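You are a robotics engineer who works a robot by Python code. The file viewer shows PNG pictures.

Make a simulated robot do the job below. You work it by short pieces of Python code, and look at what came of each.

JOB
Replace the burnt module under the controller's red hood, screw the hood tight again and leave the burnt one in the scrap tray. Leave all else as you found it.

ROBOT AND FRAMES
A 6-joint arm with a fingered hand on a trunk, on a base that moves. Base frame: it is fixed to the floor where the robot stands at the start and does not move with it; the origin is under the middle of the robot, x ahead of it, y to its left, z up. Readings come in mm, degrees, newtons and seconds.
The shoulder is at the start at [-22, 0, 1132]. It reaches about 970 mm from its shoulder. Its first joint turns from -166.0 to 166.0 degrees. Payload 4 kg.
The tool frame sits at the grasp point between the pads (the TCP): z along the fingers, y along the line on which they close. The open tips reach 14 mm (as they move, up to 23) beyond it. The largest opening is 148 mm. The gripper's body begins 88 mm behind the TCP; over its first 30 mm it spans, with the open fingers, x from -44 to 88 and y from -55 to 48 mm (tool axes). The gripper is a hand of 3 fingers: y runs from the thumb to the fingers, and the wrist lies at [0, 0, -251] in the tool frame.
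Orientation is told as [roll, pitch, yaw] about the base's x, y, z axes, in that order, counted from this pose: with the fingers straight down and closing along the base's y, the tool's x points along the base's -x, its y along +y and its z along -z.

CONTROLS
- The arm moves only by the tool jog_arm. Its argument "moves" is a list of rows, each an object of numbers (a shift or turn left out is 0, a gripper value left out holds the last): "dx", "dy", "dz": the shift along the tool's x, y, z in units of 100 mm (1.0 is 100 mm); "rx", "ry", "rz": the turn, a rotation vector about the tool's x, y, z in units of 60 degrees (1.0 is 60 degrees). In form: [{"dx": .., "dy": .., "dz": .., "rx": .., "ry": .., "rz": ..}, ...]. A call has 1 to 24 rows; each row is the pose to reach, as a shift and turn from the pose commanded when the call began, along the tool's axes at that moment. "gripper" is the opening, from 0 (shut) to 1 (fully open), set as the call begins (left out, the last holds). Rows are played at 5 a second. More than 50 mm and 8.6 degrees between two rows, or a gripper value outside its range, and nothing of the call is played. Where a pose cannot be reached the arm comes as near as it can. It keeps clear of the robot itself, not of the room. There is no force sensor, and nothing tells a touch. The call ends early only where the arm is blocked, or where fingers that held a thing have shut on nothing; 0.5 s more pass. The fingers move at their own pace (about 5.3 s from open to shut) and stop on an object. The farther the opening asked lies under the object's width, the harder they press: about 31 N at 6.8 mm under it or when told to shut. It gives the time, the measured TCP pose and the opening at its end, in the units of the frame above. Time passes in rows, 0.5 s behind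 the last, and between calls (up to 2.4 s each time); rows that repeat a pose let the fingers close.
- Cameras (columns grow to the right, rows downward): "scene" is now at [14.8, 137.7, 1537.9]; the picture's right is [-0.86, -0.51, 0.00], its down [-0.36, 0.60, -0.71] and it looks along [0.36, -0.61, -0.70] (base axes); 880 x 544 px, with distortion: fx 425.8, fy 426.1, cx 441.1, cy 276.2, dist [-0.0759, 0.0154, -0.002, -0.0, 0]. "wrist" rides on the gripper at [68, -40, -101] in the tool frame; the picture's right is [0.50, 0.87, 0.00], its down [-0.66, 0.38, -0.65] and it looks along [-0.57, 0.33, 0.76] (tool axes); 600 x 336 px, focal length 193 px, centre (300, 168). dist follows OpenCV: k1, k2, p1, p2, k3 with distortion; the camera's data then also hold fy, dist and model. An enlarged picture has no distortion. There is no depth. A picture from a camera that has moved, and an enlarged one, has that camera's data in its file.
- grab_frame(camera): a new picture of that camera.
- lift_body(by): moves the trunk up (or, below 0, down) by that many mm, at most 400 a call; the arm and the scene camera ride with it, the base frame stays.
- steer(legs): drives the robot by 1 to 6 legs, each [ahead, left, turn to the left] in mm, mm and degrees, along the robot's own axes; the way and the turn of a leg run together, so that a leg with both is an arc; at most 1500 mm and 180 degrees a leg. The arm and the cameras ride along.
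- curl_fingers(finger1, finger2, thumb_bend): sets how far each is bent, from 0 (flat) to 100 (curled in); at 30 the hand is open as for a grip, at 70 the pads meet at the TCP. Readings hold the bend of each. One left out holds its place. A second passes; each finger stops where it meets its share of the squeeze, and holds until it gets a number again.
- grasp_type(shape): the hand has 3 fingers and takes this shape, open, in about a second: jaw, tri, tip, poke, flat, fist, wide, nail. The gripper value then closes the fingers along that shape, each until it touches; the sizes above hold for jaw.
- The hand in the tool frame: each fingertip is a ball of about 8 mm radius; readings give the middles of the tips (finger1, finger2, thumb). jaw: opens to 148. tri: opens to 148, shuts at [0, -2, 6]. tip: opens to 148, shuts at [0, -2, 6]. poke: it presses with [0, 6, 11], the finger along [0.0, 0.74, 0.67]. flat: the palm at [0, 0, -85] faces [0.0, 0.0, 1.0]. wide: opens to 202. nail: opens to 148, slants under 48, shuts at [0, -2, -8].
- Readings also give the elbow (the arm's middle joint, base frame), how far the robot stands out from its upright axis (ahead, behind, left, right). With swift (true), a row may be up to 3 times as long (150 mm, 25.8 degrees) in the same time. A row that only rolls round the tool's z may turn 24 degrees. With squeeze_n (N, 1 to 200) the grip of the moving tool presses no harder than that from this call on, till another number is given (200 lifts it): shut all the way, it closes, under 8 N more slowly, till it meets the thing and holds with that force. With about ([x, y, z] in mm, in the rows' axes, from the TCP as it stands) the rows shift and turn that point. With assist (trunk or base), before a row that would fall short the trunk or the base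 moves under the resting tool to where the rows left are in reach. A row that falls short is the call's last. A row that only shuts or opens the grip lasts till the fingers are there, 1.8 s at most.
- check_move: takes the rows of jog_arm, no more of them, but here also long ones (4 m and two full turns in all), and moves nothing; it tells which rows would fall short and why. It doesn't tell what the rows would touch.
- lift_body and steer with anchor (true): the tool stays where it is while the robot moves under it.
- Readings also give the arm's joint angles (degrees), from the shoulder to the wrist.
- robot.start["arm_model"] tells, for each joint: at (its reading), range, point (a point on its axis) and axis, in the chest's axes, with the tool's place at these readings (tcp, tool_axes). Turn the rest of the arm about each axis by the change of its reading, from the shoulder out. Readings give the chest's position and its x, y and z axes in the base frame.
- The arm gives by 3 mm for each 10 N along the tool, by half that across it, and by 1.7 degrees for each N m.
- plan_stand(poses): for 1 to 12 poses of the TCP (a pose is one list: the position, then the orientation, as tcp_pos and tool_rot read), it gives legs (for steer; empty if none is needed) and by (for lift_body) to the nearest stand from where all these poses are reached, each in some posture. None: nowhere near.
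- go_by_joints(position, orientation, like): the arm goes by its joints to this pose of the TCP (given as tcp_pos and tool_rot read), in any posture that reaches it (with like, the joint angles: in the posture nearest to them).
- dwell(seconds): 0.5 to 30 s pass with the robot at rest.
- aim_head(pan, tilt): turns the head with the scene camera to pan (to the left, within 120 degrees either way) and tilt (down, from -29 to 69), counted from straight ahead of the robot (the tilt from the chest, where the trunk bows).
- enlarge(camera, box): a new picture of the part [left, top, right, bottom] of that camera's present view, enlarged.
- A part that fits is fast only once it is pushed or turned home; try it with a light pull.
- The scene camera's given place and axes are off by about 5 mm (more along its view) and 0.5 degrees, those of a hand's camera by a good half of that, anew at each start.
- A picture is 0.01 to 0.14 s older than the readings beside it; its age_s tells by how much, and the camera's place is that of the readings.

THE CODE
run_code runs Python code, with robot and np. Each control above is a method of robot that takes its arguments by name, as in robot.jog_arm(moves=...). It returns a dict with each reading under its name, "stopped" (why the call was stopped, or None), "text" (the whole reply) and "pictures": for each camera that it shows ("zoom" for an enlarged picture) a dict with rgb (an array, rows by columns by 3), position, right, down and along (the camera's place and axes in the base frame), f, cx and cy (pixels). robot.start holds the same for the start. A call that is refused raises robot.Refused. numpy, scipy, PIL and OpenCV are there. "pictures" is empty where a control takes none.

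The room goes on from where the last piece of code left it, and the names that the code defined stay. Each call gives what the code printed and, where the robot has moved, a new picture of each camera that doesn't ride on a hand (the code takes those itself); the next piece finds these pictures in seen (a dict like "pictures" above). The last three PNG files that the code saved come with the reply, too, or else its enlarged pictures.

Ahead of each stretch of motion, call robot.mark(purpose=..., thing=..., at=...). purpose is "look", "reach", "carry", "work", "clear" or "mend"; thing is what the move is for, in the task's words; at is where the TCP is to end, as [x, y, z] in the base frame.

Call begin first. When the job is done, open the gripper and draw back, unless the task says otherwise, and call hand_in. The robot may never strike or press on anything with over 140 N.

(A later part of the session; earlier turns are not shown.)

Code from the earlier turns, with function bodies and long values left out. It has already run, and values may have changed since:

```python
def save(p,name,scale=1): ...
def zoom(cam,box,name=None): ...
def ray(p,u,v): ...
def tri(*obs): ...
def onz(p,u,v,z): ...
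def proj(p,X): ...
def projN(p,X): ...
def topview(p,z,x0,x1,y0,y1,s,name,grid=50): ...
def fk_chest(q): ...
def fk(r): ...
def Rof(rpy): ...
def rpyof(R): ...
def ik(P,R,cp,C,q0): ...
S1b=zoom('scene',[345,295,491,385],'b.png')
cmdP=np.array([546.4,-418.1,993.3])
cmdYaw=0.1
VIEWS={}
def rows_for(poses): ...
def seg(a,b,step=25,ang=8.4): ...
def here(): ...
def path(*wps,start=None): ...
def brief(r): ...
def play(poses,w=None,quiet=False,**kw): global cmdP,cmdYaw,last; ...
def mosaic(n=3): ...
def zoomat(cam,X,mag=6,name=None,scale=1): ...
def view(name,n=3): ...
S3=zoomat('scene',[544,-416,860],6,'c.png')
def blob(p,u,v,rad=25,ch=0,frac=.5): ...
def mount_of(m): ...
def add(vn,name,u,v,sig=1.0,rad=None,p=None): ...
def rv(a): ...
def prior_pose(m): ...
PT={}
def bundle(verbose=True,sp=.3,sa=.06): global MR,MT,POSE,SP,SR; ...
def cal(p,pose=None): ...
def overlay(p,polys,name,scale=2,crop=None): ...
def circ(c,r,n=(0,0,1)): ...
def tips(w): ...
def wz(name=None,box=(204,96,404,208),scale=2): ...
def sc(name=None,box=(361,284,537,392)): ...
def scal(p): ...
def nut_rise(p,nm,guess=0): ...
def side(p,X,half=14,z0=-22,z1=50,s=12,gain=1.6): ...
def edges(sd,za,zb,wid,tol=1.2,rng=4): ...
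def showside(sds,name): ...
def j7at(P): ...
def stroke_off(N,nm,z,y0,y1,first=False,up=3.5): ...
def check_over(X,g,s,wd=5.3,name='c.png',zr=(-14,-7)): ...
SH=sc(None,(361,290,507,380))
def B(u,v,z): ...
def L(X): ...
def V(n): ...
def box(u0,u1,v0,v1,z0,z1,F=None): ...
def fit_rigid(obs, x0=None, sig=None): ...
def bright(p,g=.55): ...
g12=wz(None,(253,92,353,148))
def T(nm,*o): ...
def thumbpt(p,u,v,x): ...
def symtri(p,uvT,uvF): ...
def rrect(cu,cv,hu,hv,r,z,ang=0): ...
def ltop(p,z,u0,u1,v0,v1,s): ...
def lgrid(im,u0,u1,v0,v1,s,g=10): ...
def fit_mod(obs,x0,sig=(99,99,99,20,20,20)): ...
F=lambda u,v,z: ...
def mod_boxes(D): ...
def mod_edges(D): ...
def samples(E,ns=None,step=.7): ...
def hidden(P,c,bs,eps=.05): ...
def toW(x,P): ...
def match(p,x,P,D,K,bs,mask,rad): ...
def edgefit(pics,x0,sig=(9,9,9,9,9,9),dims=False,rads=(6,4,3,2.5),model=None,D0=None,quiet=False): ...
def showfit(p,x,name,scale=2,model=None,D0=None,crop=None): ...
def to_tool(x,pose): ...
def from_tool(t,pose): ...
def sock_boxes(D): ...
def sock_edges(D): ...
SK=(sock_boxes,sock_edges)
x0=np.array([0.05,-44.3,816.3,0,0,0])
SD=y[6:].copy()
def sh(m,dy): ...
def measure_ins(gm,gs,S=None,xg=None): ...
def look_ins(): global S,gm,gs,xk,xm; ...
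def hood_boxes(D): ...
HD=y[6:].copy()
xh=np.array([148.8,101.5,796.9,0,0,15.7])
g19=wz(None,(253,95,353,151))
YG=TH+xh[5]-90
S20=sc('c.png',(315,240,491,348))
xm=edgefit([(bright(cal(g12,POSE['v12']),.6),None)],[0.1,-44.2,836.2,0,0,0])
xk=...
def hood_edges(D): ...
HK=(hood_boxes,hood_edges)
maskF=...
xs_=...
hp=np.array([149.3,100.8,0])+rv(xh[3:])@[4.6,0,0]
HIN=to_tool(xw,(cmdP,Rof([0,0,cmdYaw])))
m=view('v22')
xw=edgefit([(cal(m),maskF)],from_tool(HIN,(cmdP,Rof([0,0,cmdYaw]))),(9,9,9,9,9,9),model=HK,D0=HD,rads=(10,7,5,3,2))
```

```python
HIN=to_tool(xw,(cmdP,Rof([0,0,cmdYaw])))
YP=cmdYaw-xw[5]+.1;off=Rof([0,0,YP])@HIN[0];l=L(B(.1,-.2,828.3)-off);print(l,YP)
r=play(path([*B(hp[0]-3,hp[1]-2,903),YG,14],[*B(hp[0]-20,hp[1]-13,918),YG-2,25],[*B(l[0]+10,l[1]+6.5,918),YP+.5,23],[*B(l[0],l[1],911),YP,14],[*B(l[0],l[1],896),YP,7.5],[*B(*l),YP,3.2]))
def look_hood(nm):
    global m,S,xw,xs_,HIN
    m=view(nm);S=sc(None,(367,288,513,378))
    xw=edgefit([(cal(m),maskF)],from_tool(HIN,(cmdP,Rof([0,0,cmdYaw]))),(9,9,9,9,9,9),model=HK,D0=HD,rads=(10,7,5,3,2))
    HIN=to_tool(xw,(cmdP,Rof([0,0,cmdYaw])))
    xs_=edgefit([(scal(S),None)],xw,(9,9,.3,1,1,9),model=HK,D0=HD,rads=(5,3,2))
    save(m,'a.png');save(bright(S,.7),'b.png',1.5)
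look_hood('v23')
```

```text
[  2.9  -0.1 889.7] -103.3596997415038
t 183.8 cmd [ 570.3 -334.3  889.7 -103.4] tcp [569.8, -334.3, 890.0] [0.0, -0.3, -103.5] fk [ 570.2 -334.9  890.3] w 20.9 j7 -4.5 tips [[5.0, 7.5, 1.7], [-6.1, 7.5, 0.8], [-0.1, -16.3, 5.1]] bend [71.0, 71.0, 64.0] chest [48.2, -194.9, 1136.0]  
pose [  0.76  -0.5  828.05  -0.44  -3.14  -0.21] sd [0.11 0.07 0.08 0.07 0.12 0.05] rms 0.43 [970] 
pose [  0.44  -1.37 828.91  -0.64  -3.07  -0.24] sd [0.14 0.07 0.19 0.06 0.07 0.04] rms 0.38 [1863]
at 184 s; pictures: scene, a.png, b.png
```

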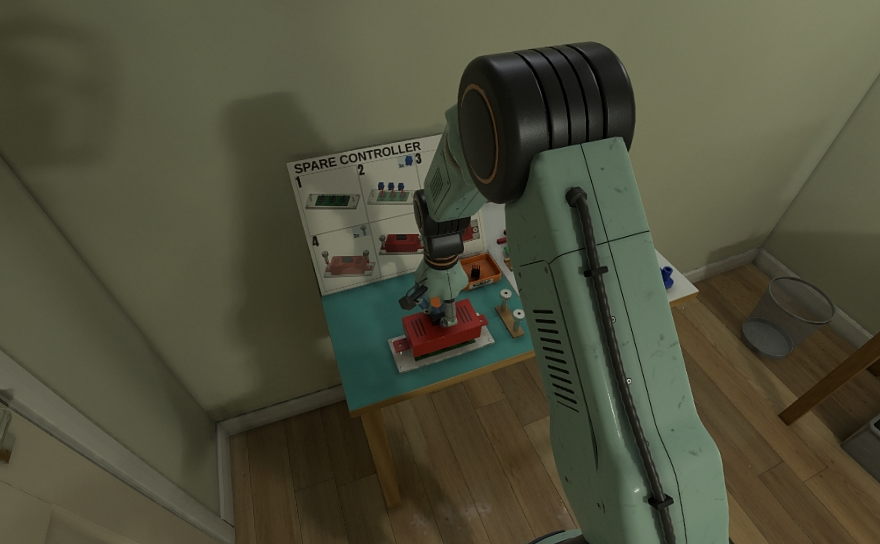

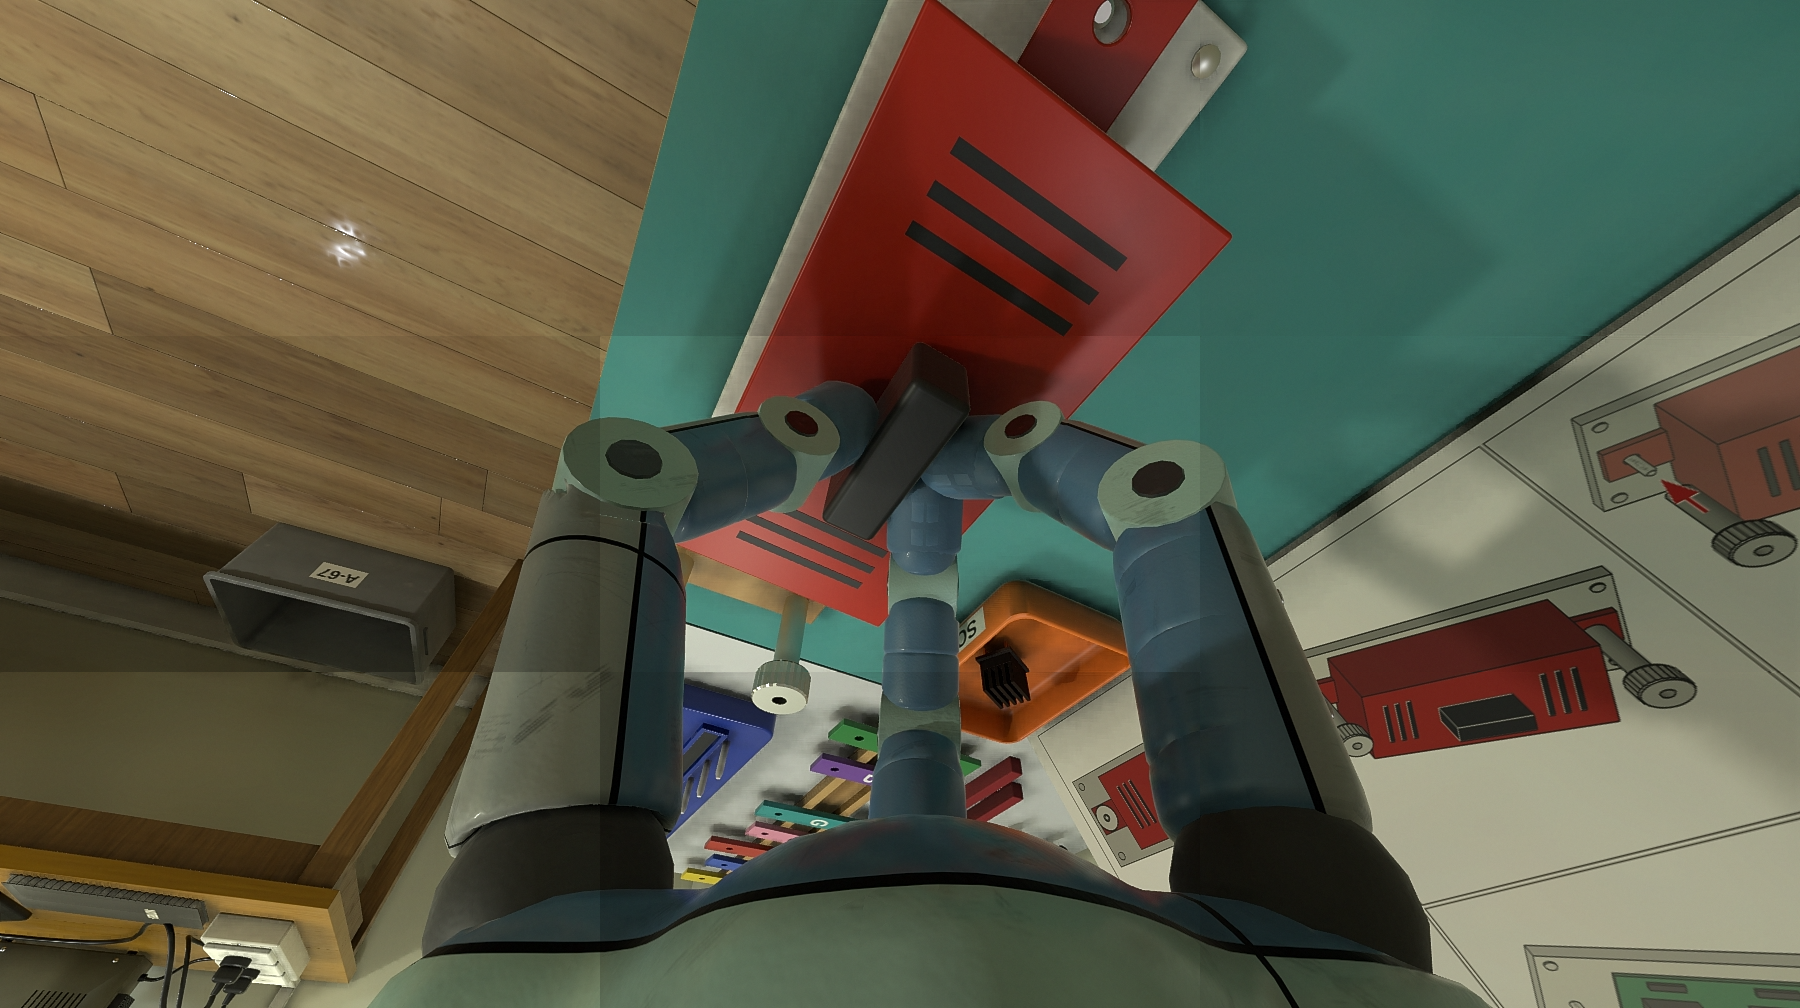

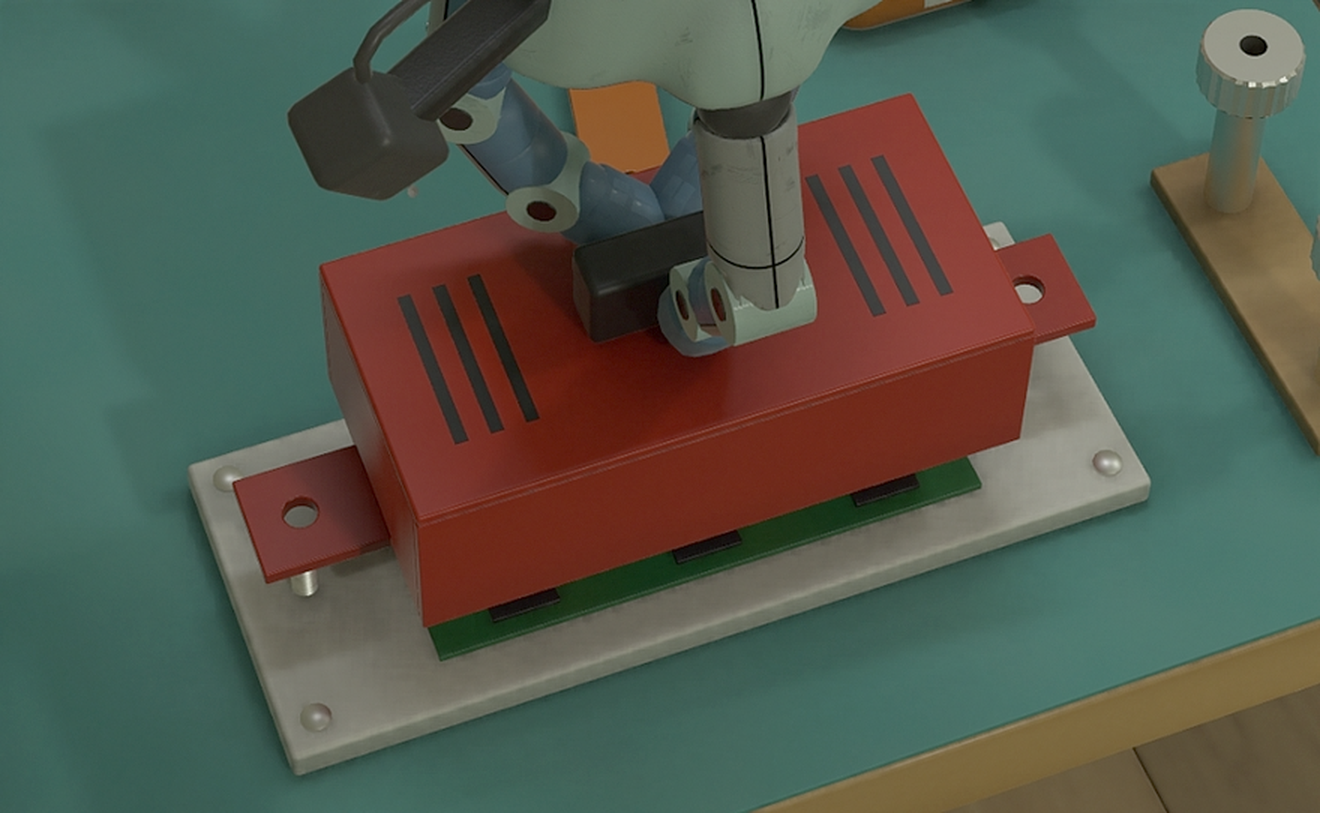

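```python
PD=np.array([42,104,8.])
def plate_boxes(D): return [(-D[0],D[0],-D[1],D[1],-D[2],0)]
def plate_edges(D):
    return [([-D[0],-D[1],-D[2]],[-D[0],D[1],-D[2]]),([-D[0],D[1],-D[2]],[0,D[1],-D[2]]),([-D[0],-D[1],0],[-5,-D[1],0]),([D[0],D[1],0],[D[0],80,0])]
PK=(plate_boxes,plate_edges)
y=edgefit([(scal(SH),None)],[0,-.2,805,0,0,0],(9,9,.01,.01,.01,9),dims=True,model=PK,D0=PD,rads=(5,3,2));PD=y[6:]
p0=edgefit([(scal(SH),None)],y[:6],(9,9,.01,.01,.01,9),model=PK,D0=PD,rads=(3,2))
h0=edgefit([(scal(SH),None)],[0,-.2,805.2,0,0,0],(9,9,.01,.01,.01,9),model=HK,D0=HD,rads=(4,3,2))
p1=edgefit([(scal(S),None)],y[:6],(9,9,.01,.01,.01,9),model=PK,D0=PD,rads=(4,3,2))
h1=edgefit([(scal(S),None)],np.r_[xs_[:2],828.4,xs_[3:]],(9,9,.01,1,1,9),model=HK,D0=HD,rads=(3,2))
with np.printoptions(precision=2): print('offset',(h1-p1)-(h0-p0))
g=wz(None,(340,0,440,56));q=cal(g)
hole=toW(xw,np.array([[0,88,3.2]]))[0]
overlay(bright(q,.8),[circ(hole,3.6),circ(PT['studA'],1.9),circ(PT['riv+-'],3.5)],'a.png',2)
```

```text
pose [ -0.12  -0.22 805.     0.     0.     0.16] sd [0.17 0.08 0.01 0.01 0.01 0.04] rms 0.14 [439] [ 41.37 103.87   7.8 ]
pose [ -0.12  -0.22 805.     0.     0.     0.17] sd [0.04 0.07 0.01 0.01 0.01 0.04] rms 0.07 [437] 
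pose [ -0.05  -0.07 805.2   -0.     0.     0.1 ] sd [0.03 0.02 0.01 0.01 0.01 0.03] rms 0.32 [1954] 
pose [ -0.39  -0.22 805.    -0.     0.     0.16] sd [0.04 0.07 0.01 0.01 0.01 0.04] rms 0.09 [436] 
pose [  0.79  -1.53 828.4   -0.68  -3.08  -0.27] sd [0.05 0.04 0.01 0.06 0.07 0.04] rms 0.39 [1851] 
offset [ 1.11 -1.46 23.2  -0.68 -3.08 -0.36]
at 184 s; pictures: a.png
```

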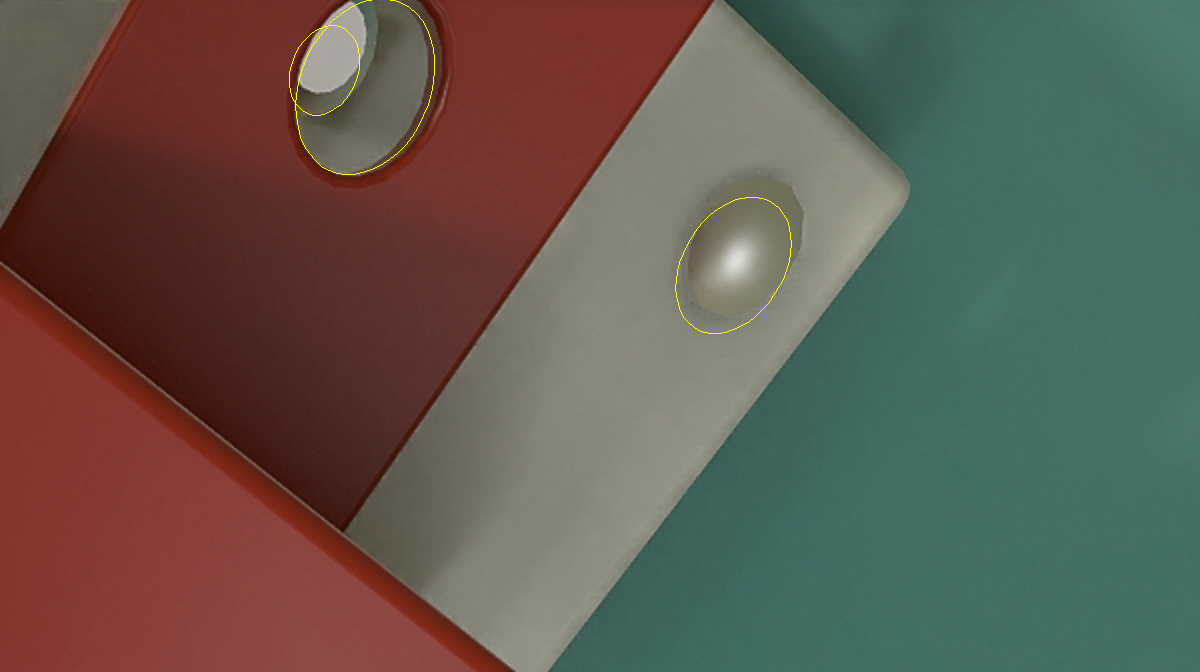

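```python
l=L(cmdP)+[-.9,1.3,0];YP=cmdYaw+.35
r=play(path([*B(l[0],l[1],888.5),YP,3],[*B(l[0],l[1],878),YP,1.8]))
look_hood('v24')
```

```text
t 185.5 cmd [ 569.7 -332.8  878.  -103. ] tcp [569.7, -332.6, 878.8] [0.3, 0.2, -103.0] fk [ 569.4 -332.9  878. ] w 20.9 j7 -5.7 tips [[5.0, 7.5, 1.7], [-6.1, 7.5, 0.8], [-0.1, -16.3, 5.1]] bend [71.0, 71.0, 64.0] chest [48.1, -194.8, 1136.0]  
pose [ -0.19   0.31 816.34  -0.91  -3.1    0.08] sd [0.11 0.07 0.08 0.07 0.12 0.05] rms 0.46 [1004] 
pose [ -0.27   0.62 816.85  -0.66  -3.19   0.16] sd [0.14 0.07 0.19 0.06 0.08 0.04] rms 0.36 [1789]
at 185 s; pictures: scene, a.png, b.png
```

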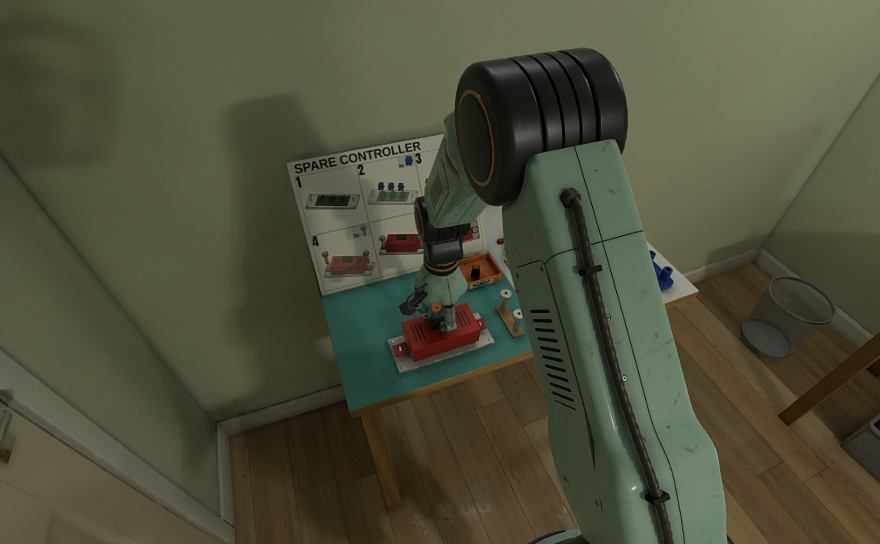

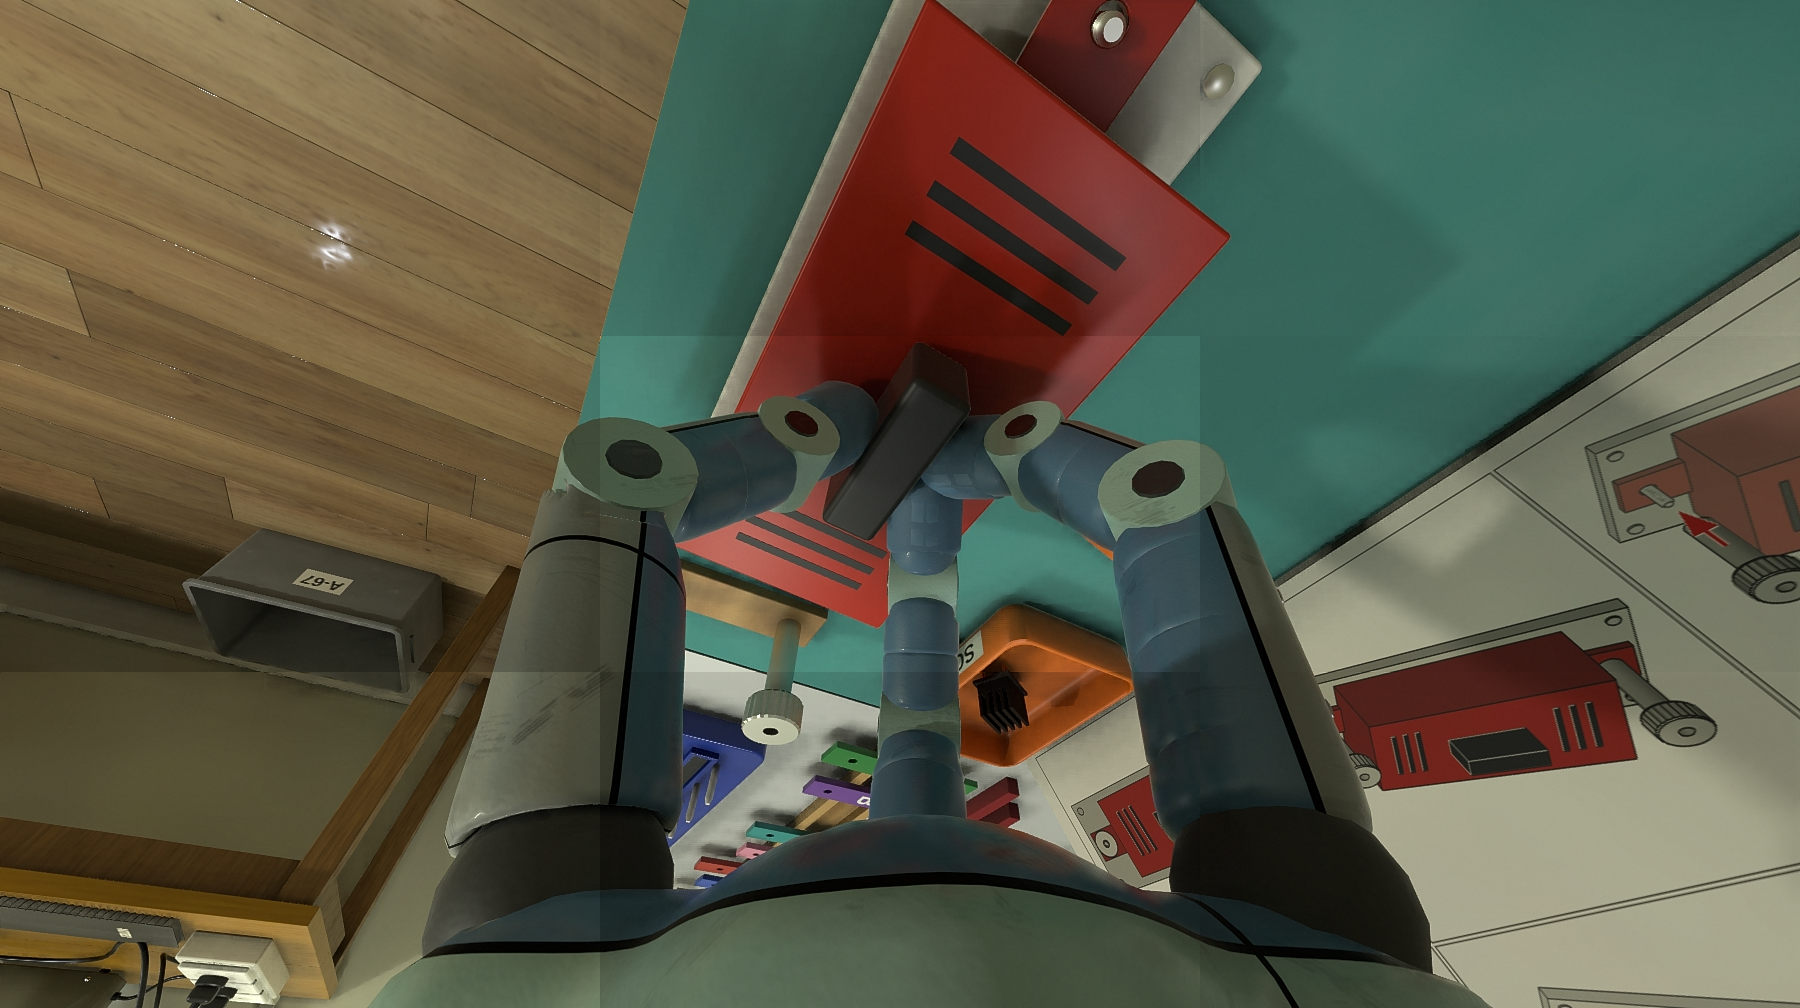

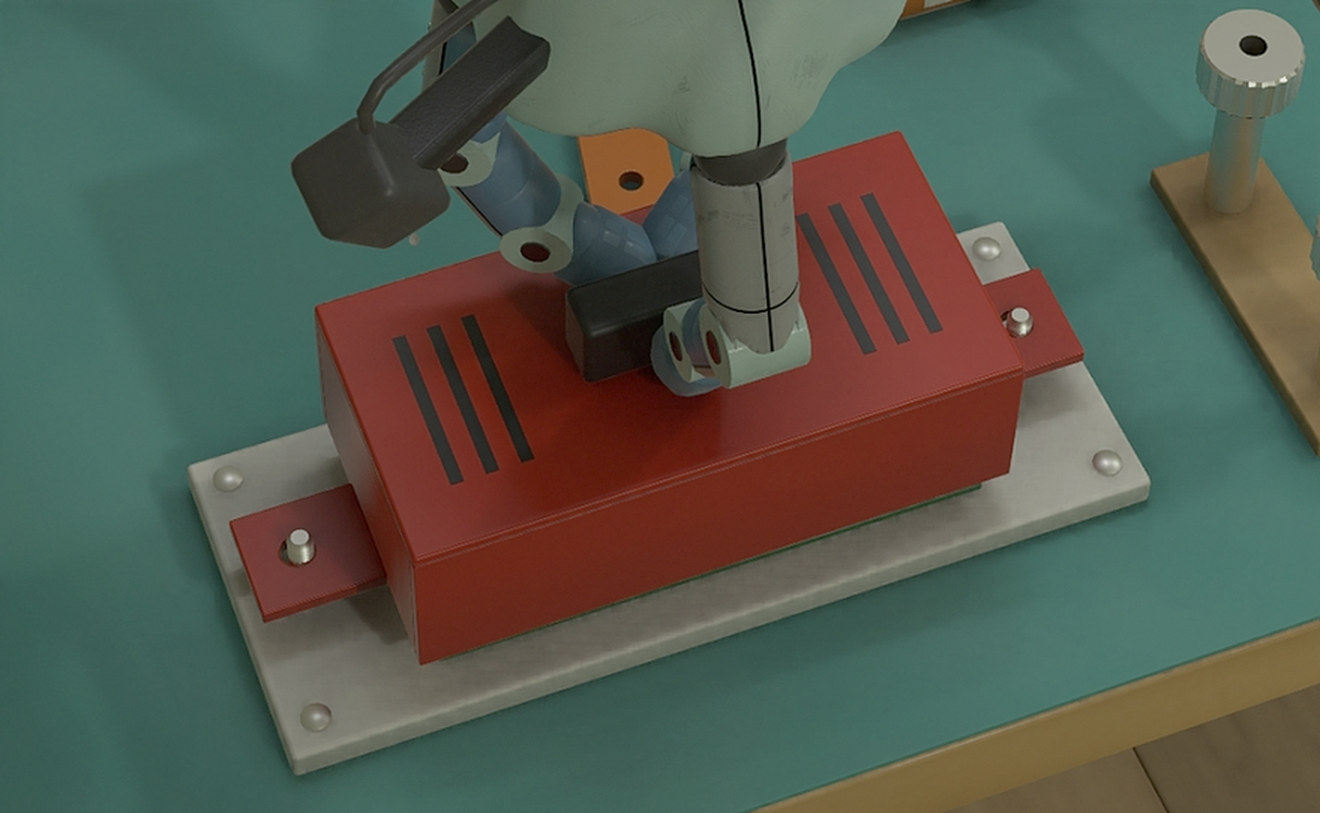

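```python
l=l+[.1,-.6,0]
r=play(path([*B(l[0],l[1],869),YP,2.3],[*B(l[0]+1,l[1],866.5),YP,1.3]))
l=L(cmdP)
robot.mark(purpose='clear',thing='red hood on the controller',at=B(l[0]+1,l[1],897).tolist())
r=play([here()]+path([*B(l[0]+1,l[1],897),YP,10.5]),w=42)
S=sc(None,(367,288,513,378));save(bright(S,.7),'a.png',1.5)
p1=edgefit([(scal(S),None)],p0,(9,9,.01,.01,.01,9),model=PK,D0=PD,rads=(4,3,2))
h1=edgefit([(scal(S),None)],h0,(.5,9,9,9,9,9),model=HK,D0=HD,rads=(5,3,2))
m=view('v25');xw=edgefit([(cal(m),maskF)],h0,(9,9,9,9,9,9),model=HK,D0=HD,rads=(7,5,3,2))
```

```text
t 187.0 cmd [ 570.6 -333.6  866.5 -103. ] tcp [570.5, -334.3, 867.3] [0.3, 0.2, -103.0] fk [ 570.5 -333.5  867.9] w 20.8 j7 -5.9 tips [[5.0, 7.5, 1.7], [-6.1, 7.5, 0.8], [-0.1, -16.3, 5.1]] bend [71.0, 71.0, 64.0] chest [48.0, -194.8, 1136.1]  
t 188.8 cmd [ 571.6 -333.9  897.  -103. ] tcp [570.2, -332.6, 897.1] [0.3, 0.2, -103.0] fk [ 571.8 -333.   897.1] w 40.8 j7 -5.6 tips [[25.3, 15.3, 6.1], [-24.5, 14.1, 5.4], [-0.1, -29.0, 5.8]] bend [59.0, 59.0, 59.0] chest [47.9, -194.8, 1136.0]  
pose [ -0.31  -0.21 805.    -0.     0.     0.17] sd [0.04 0.07 0.01 0.01 0.01 0.04] rms 0.08 [436] 
pose [ -1.21   0.6  805.26  -0.03  -0.04   0.17] sd [0.17 0.08 0.24 0.06 0.07 0.05] rms 0.34 [1922] 
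pose [ -0.03  -0.6  804.3   -0.41  -1.01   0.13] sd [0.05 0.08 0.1  0.1  0.08 0.05] rms 0.43 [942]
at 189 s; pictures: scene, a.png
```

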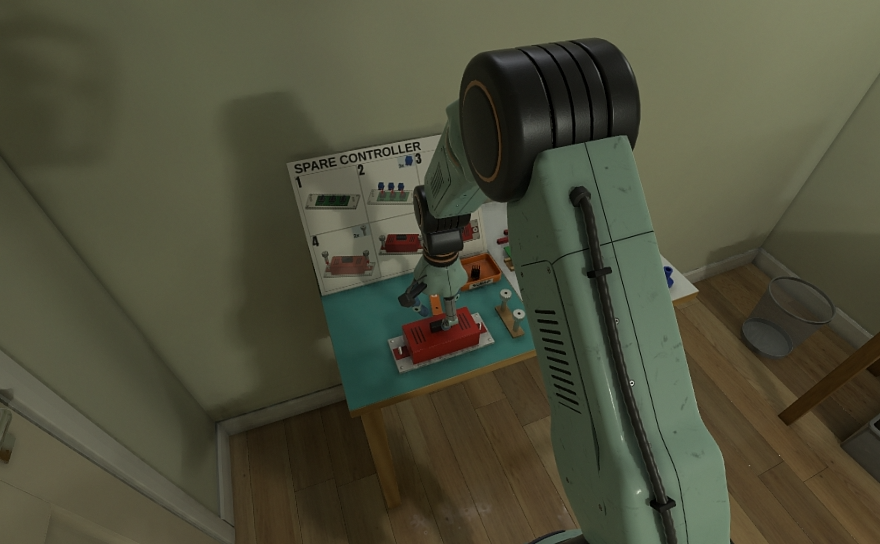

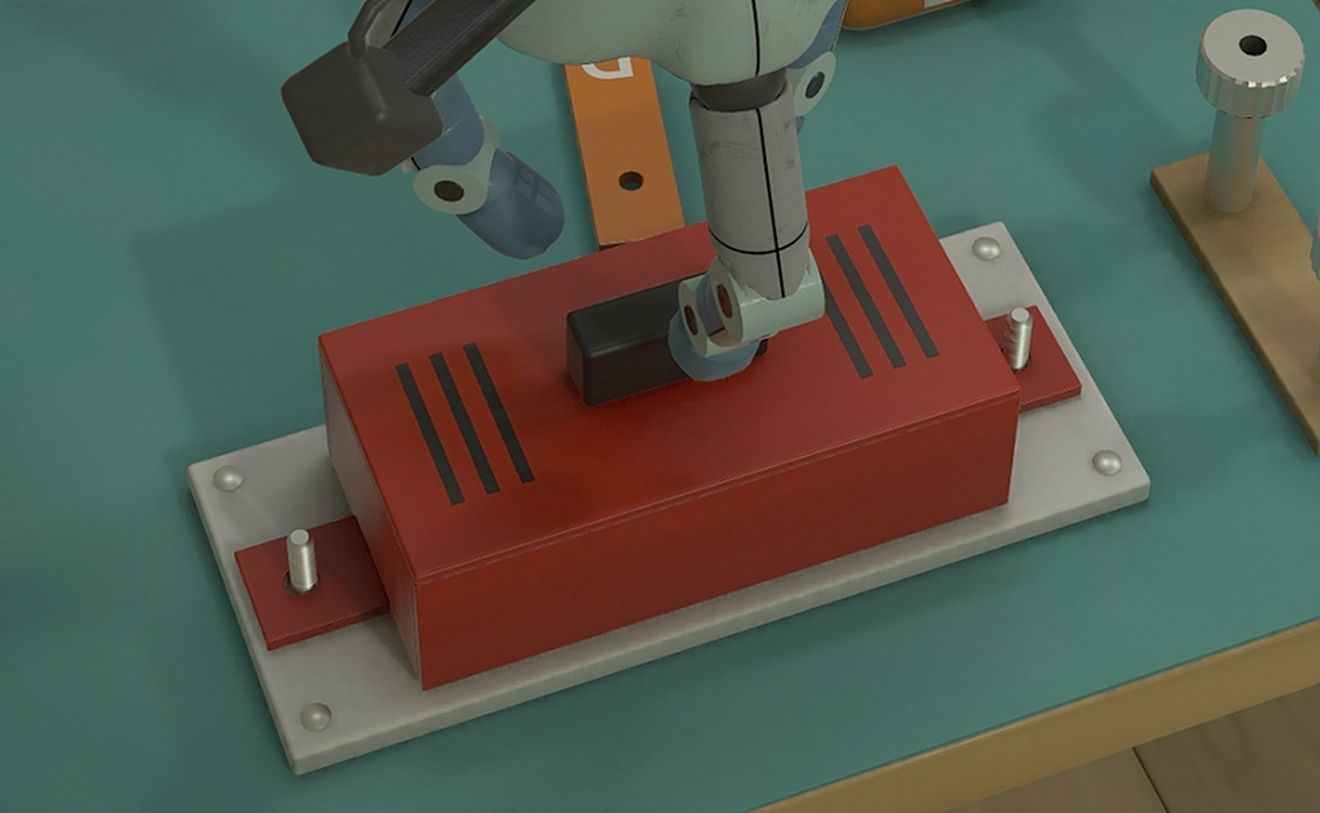

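```python
P2=PT['nA2'][:2].copy();print(PT['nA2'],PT['nB2'],PT['nutA'],PT['studA'],PT['nutB'],PT['studB'])
robot.mark(purpose='reach',thing='left thumb nut on its peg',at=[*map(float,P2),860.3])
r=play(path([505,-474,897,10],[*P2,884,16.4]))
g=wz('a.png',(228,96,378,180));q=cal(g);b=blob(q,*proj(q,PT['nA2']),30);X=onz(q,b[0],b[1],PT['nA2'][2]-.4);print(X)
assert np.linalg.norm(X[:2]-P2)<2
P2=(X[:2]+P2)/2
r=play(path([*P2,860,16.4,8]))
r=play([here()],w=0)
g=wz('b.png',(228,96,378,180))
```

```text
[ 501.6 -482.4  858.3] [ 559.5 -496.5  858.4] [ 588.  -248.1  864. ] [ 588.3 -248.2  823.7] [ 546.6 -419.2  864.6] [ 546.4 -419.2  824.9]
t 192.2 cmd [ 501.6 -482.4  884.    16.4] tcp [502.5, -482.8, 884.2] [0.0, -0.3, 16.5] fk [ 501.9 -482.9  884. ] w 40.8 j7 -146.4 tips [[25.3, 15.3, 6.1], [-24.5, 14.1, 5.4], [-0.1, -29.0, 5.8]] bend [59.0, 59.0, 59.0] chest [48.1, -195.0, 1136.0]  
[ 501.7 -481.4  857.9]
t 193.3 cmd [ 501.7 -481.9  860.    16.4] tcp [501.5, -482.0, 859.9] [0.0, -0.2, 16.4] fk [ 501.8 -482.1  859.7] w 40.8 j7 -146.4 tips [[25.3, 15.3, 6.1], [-24.5, 14.1, 5.4], [-0.1, -29.0, 5.8]] bend [59.0, 59.0, 59.0] chest [48.1, -194.9, 1136.0]  
t 195.0 cmd [ 501.7 -481.9  860.    16.4] tcp [501.1, -482.1, 860.1] [-0.1, -0.2, 16.4] fk [ 501.7 -482.   859.8] w 20.4 j7 -146.5 tips [[14.1, 8.8, 5.9], [-15.2, 8.2, 4.7], [0.2, -16.0, 5.0]] bend [66.0, 66.0, 64.0] chest [48.0, -194.8, 1136.0]
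at 195 s; pictures: scene, a.png, b.png
```

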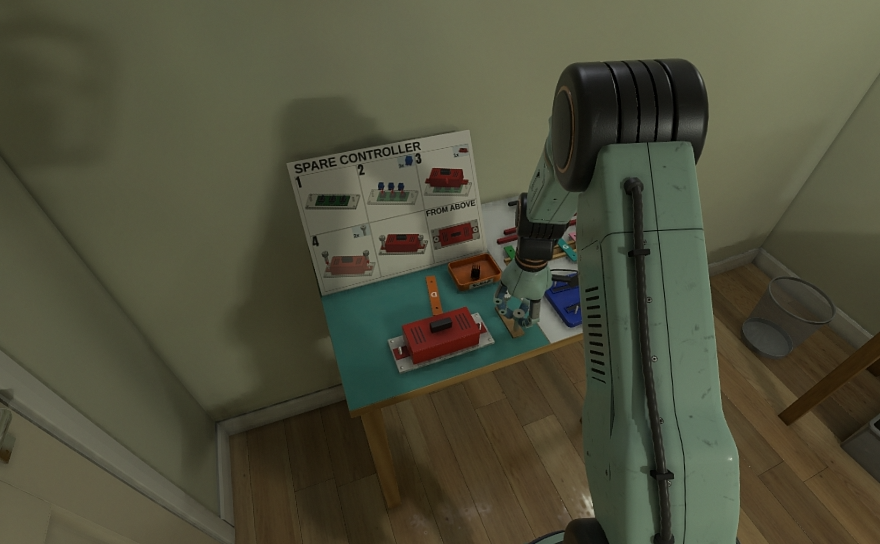

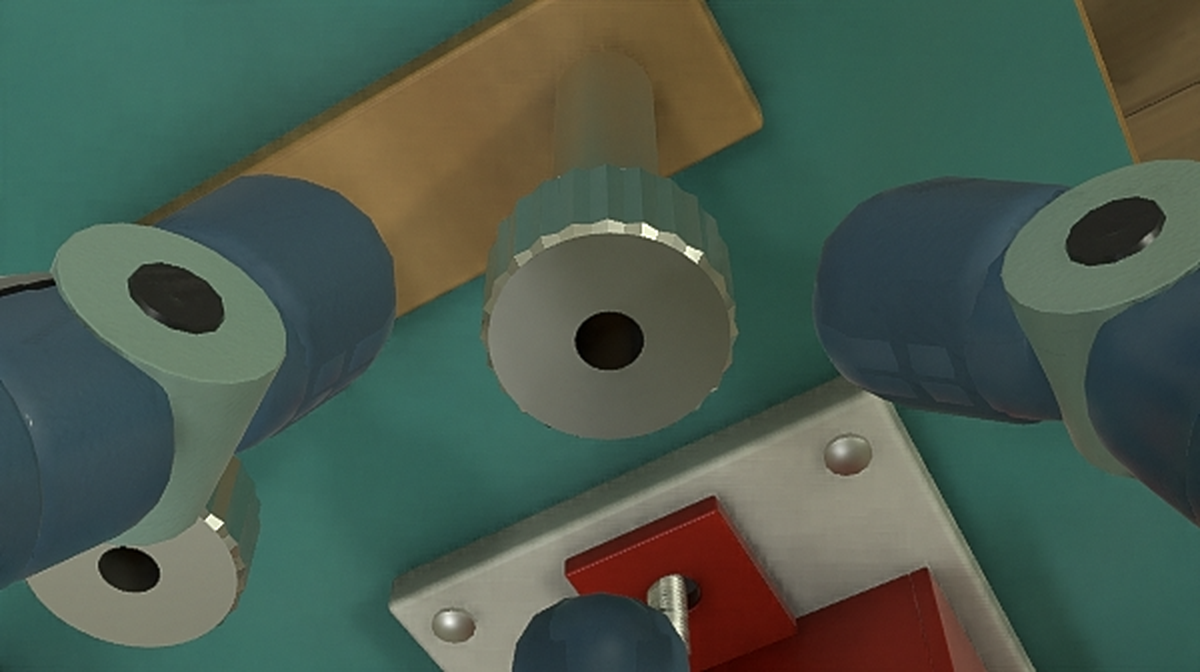

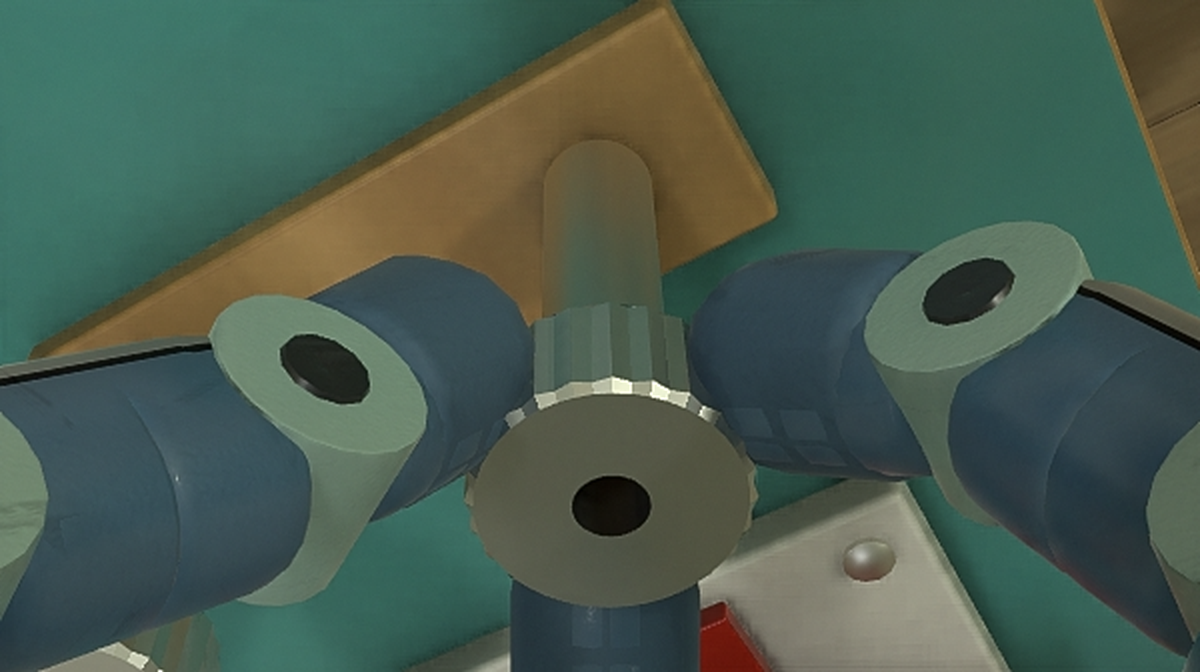

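```python
NA=np.array([588.5,-248.2])
robot.mark(purpose='carry',thing='left thumb nut onto its stud',at=[*map(float,NA),868])
r=play(path([*P2,880,16.4,5],[*P2,905,16.4,13],[512,-453,934,23,25],[580,-272,936,61,40],[*NA,916,68,25],[*NA,896,68,10],[*NA,887,68,4.5]))
g=wz('a.png',(253,96,353,152));s=sc('b.png',(360,315,433,360))
d=check_over(PT['studA'],g,s,6,zr=(-12,-7))
```

```text
t 199.3 cmd [ 588.5 -248.2  887.    68. ] tcp [587.6, -248.4, 888.7] [-0.1, -0.1, 67.9] fk [ 588.  -247.8  887.4] w 20.4 j7 -164.9 tips [[14.1, 8.8, 5.9], [-14.1, 9.4, 5.1], [0.2, -16.0, 5.0]] bend [66.0, 66.0, 64.0] chest [48.0, -194.8, 1136.0]  
[0.99, 0.17, 0.0] pin (0.25, 6.1, 45.1) nut (0.65, 12.1, 9.1) (0.1, 11.4, 6.0)
[-0.43, -0.9, 0.0] pin (-0.55, 4.8, 14.2) nut (-0.3, 11.9, 4.9) (-0.2, 12.0, 9.4)
shift [-0.64, 0.56]
at 199 s; pictures: scene, a.png, b.png, c.png
```

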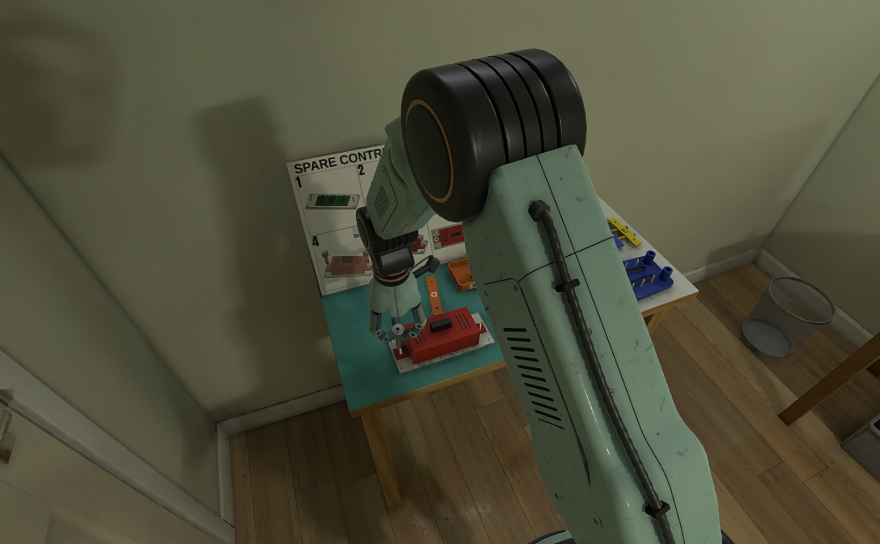

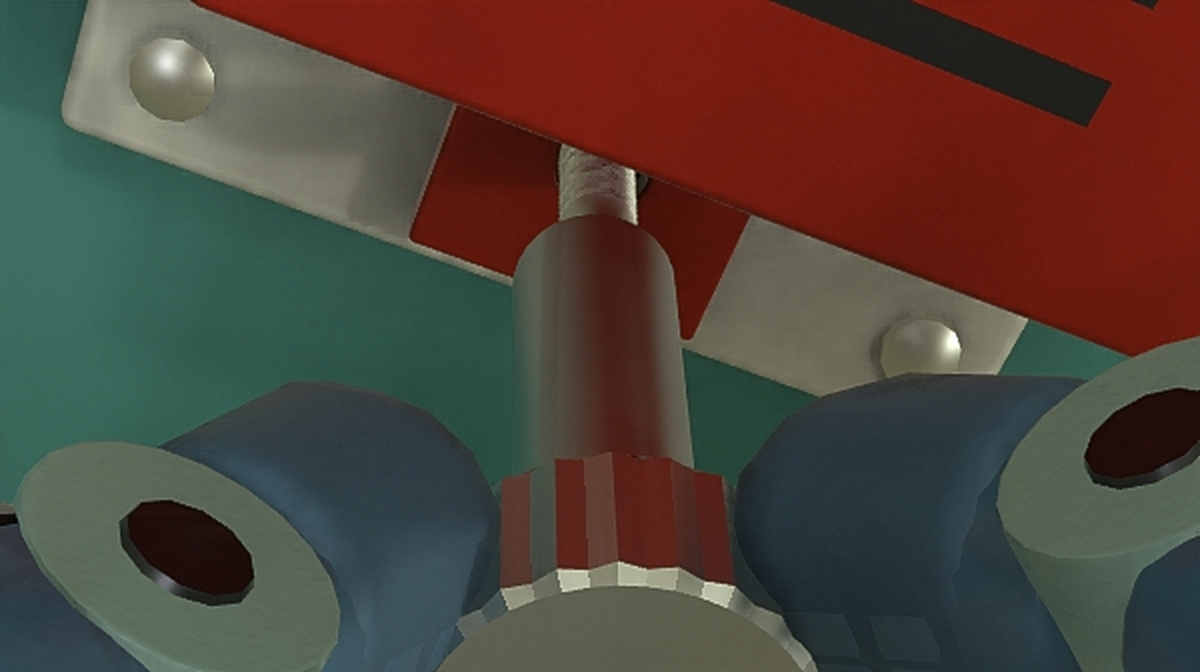

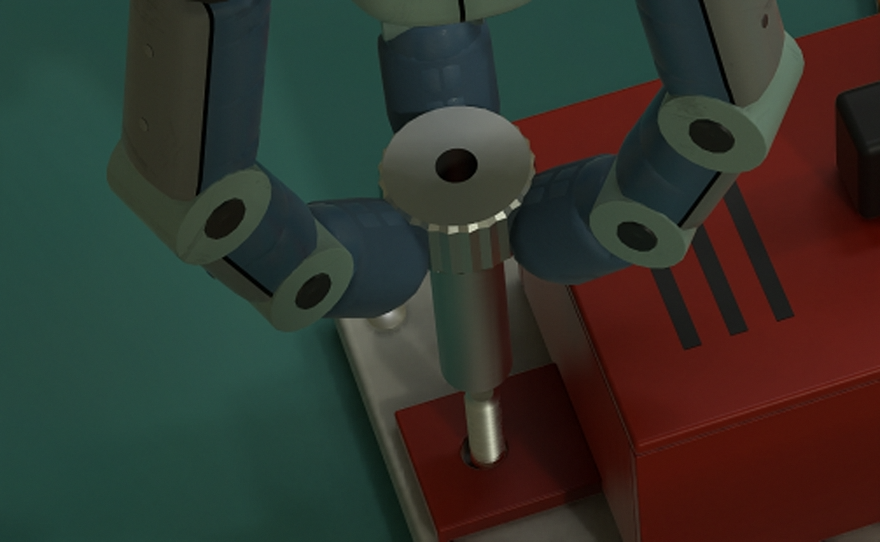

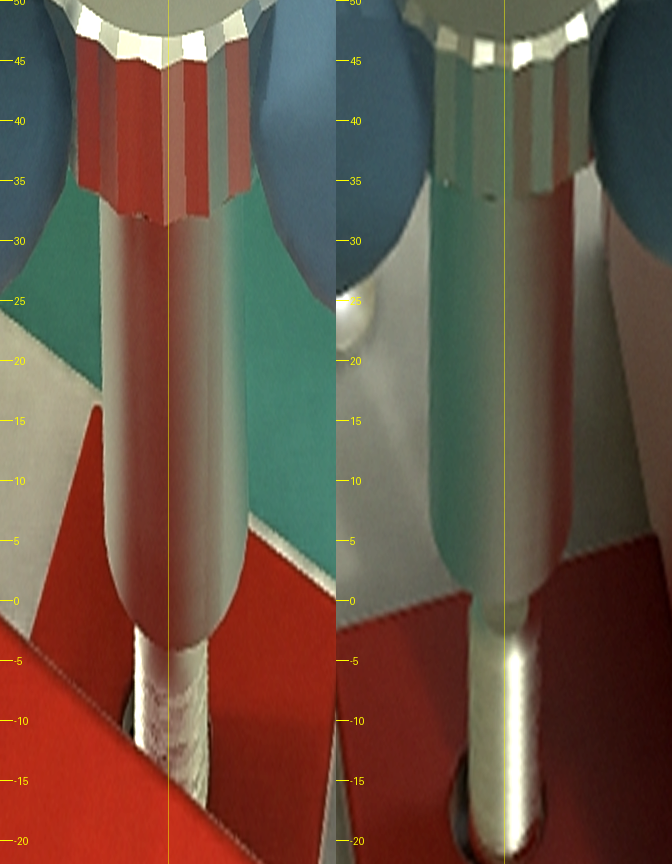

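```python
N1=NA+[-.42,-.19]
r=play(path([*N1,884.5,68,3],[*N1,876,68,2.2],[*NA,866.8,68,2.2]))
g=wz('a.png');s=sc('b.png');print(nut_rise(s,'nutA',4))
```

```text
t 201.5 cmd [ 588.5 -248.2  866.8   68. ] tcp [588.3, -248.1, 868.8] [0.0, 0.0, 67.9] fk [ 588.7 -248.1  868.6] w 20.6 j7 -164.9 tips [[14.7, 7.5, 5.0], [-14.1, 9.4, 5.1], [0.2, -16.0, 5.0]] bend [66.0, 66.0, 64.0] chest [47.9, -194.9, 1136.1]  
(5.33, 186, array([-1.5,  2.4]))
at 202 s; pictures: scene, a.png, b.png
```

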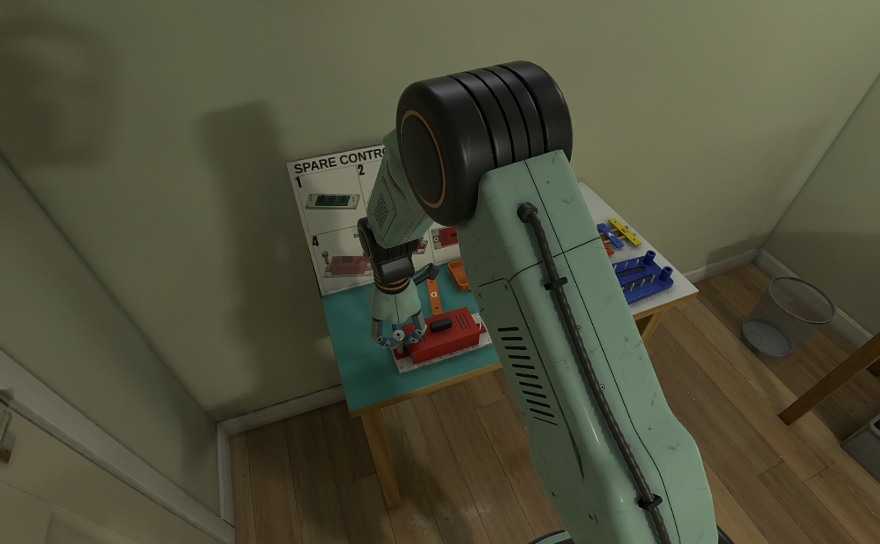

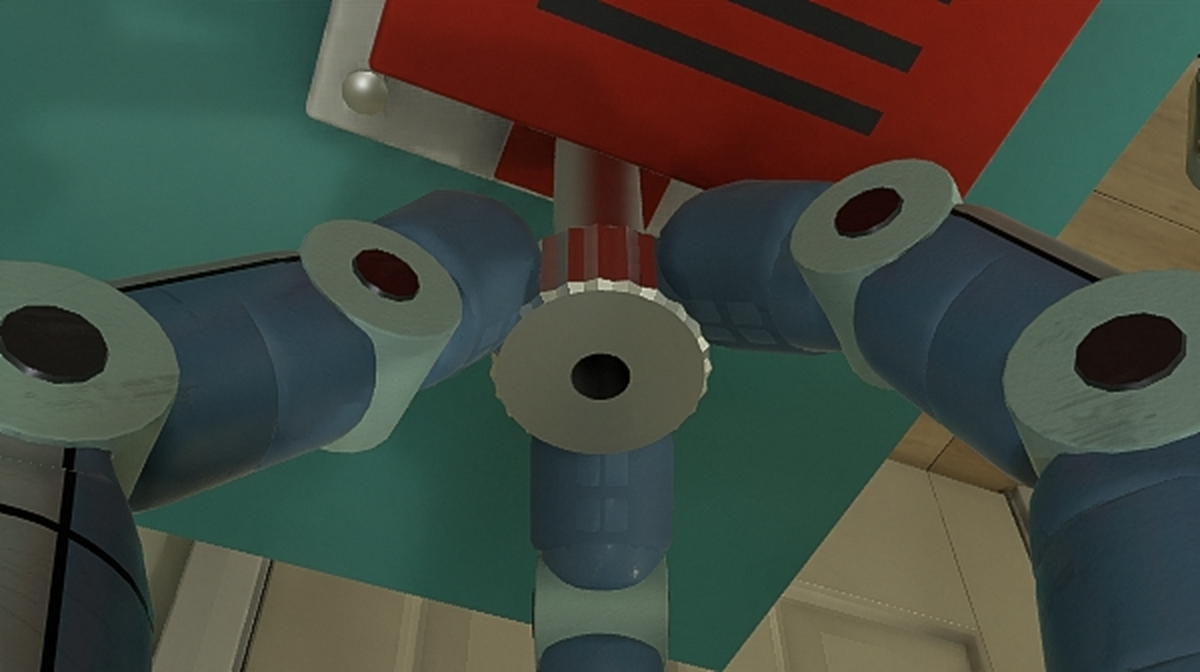

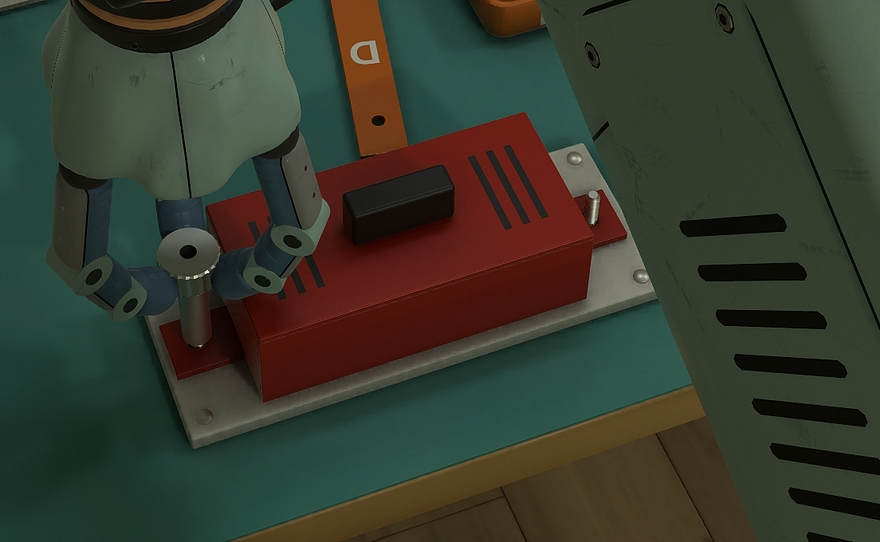

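```python
def npos(p,X,rad=16):
    q=scal(p);b=blob(q,*proj(q,X),rad);return np.array([(b[0]-q['cx'])/q['f'],(b[1]-q['cy'])/q['f']]),b[2]*(2100/q['f'])**2
REF={'nutA':npos(S1b,PT['nutA'],20)[0]-npos(S1b,PT['D1'])[0],'nutB':(npos(S1b,PT['nutB'],20)[0]-npos(S1b,PT['D1'])[0]+npos(S3,PT['nutB'],20)[0]-npos(S3,PT['D1'])[0])/2}
def rise(p,nm,guess):
    q=scal(p);X=PT[nm];a,na=npos(p,X+[0,0,guess]);d,nd=npos(p,PT['D1']);e=(proj(q,X+[0,0,1])-proj(q,X))/q['f']
    return round(float((a-d-REF[nm])@e/(e@e)),2),round(na),round(nd)
print(rise(s,'nutA',4))
robot.mark(purpose='work',thing='screw the left thumb nut tight',at=[*map(float,NA),866.5])
r=play(path([*NA,866.75,48,10,10],[*NA,865.9,-262,10,18]))
g=wz('a.png');s=sc('b.png');print(rise(s,'nutA',3))
```

```text
(3.98, 185, 111)
t 205.9 cmd [ 588.5 -248.2  865.9 -262. ] tcp [587.9, -247.6, 867.2] [-0.1, -0.2, 97.8] fk [ 588.2 -248.2  867.3] w 21.0 j7 164.8 tips [[14.6, 8.1, 4.8], [-13.5, 8.1, 5.4], [0.2, -16.9, 4.4]] bend [66.0, 66.0, 64.0] chest [47.9, -194.8, 1136.0]  
(3.14, 187, 112)
at 206 s; pictures: scene, a.png, b.png
```

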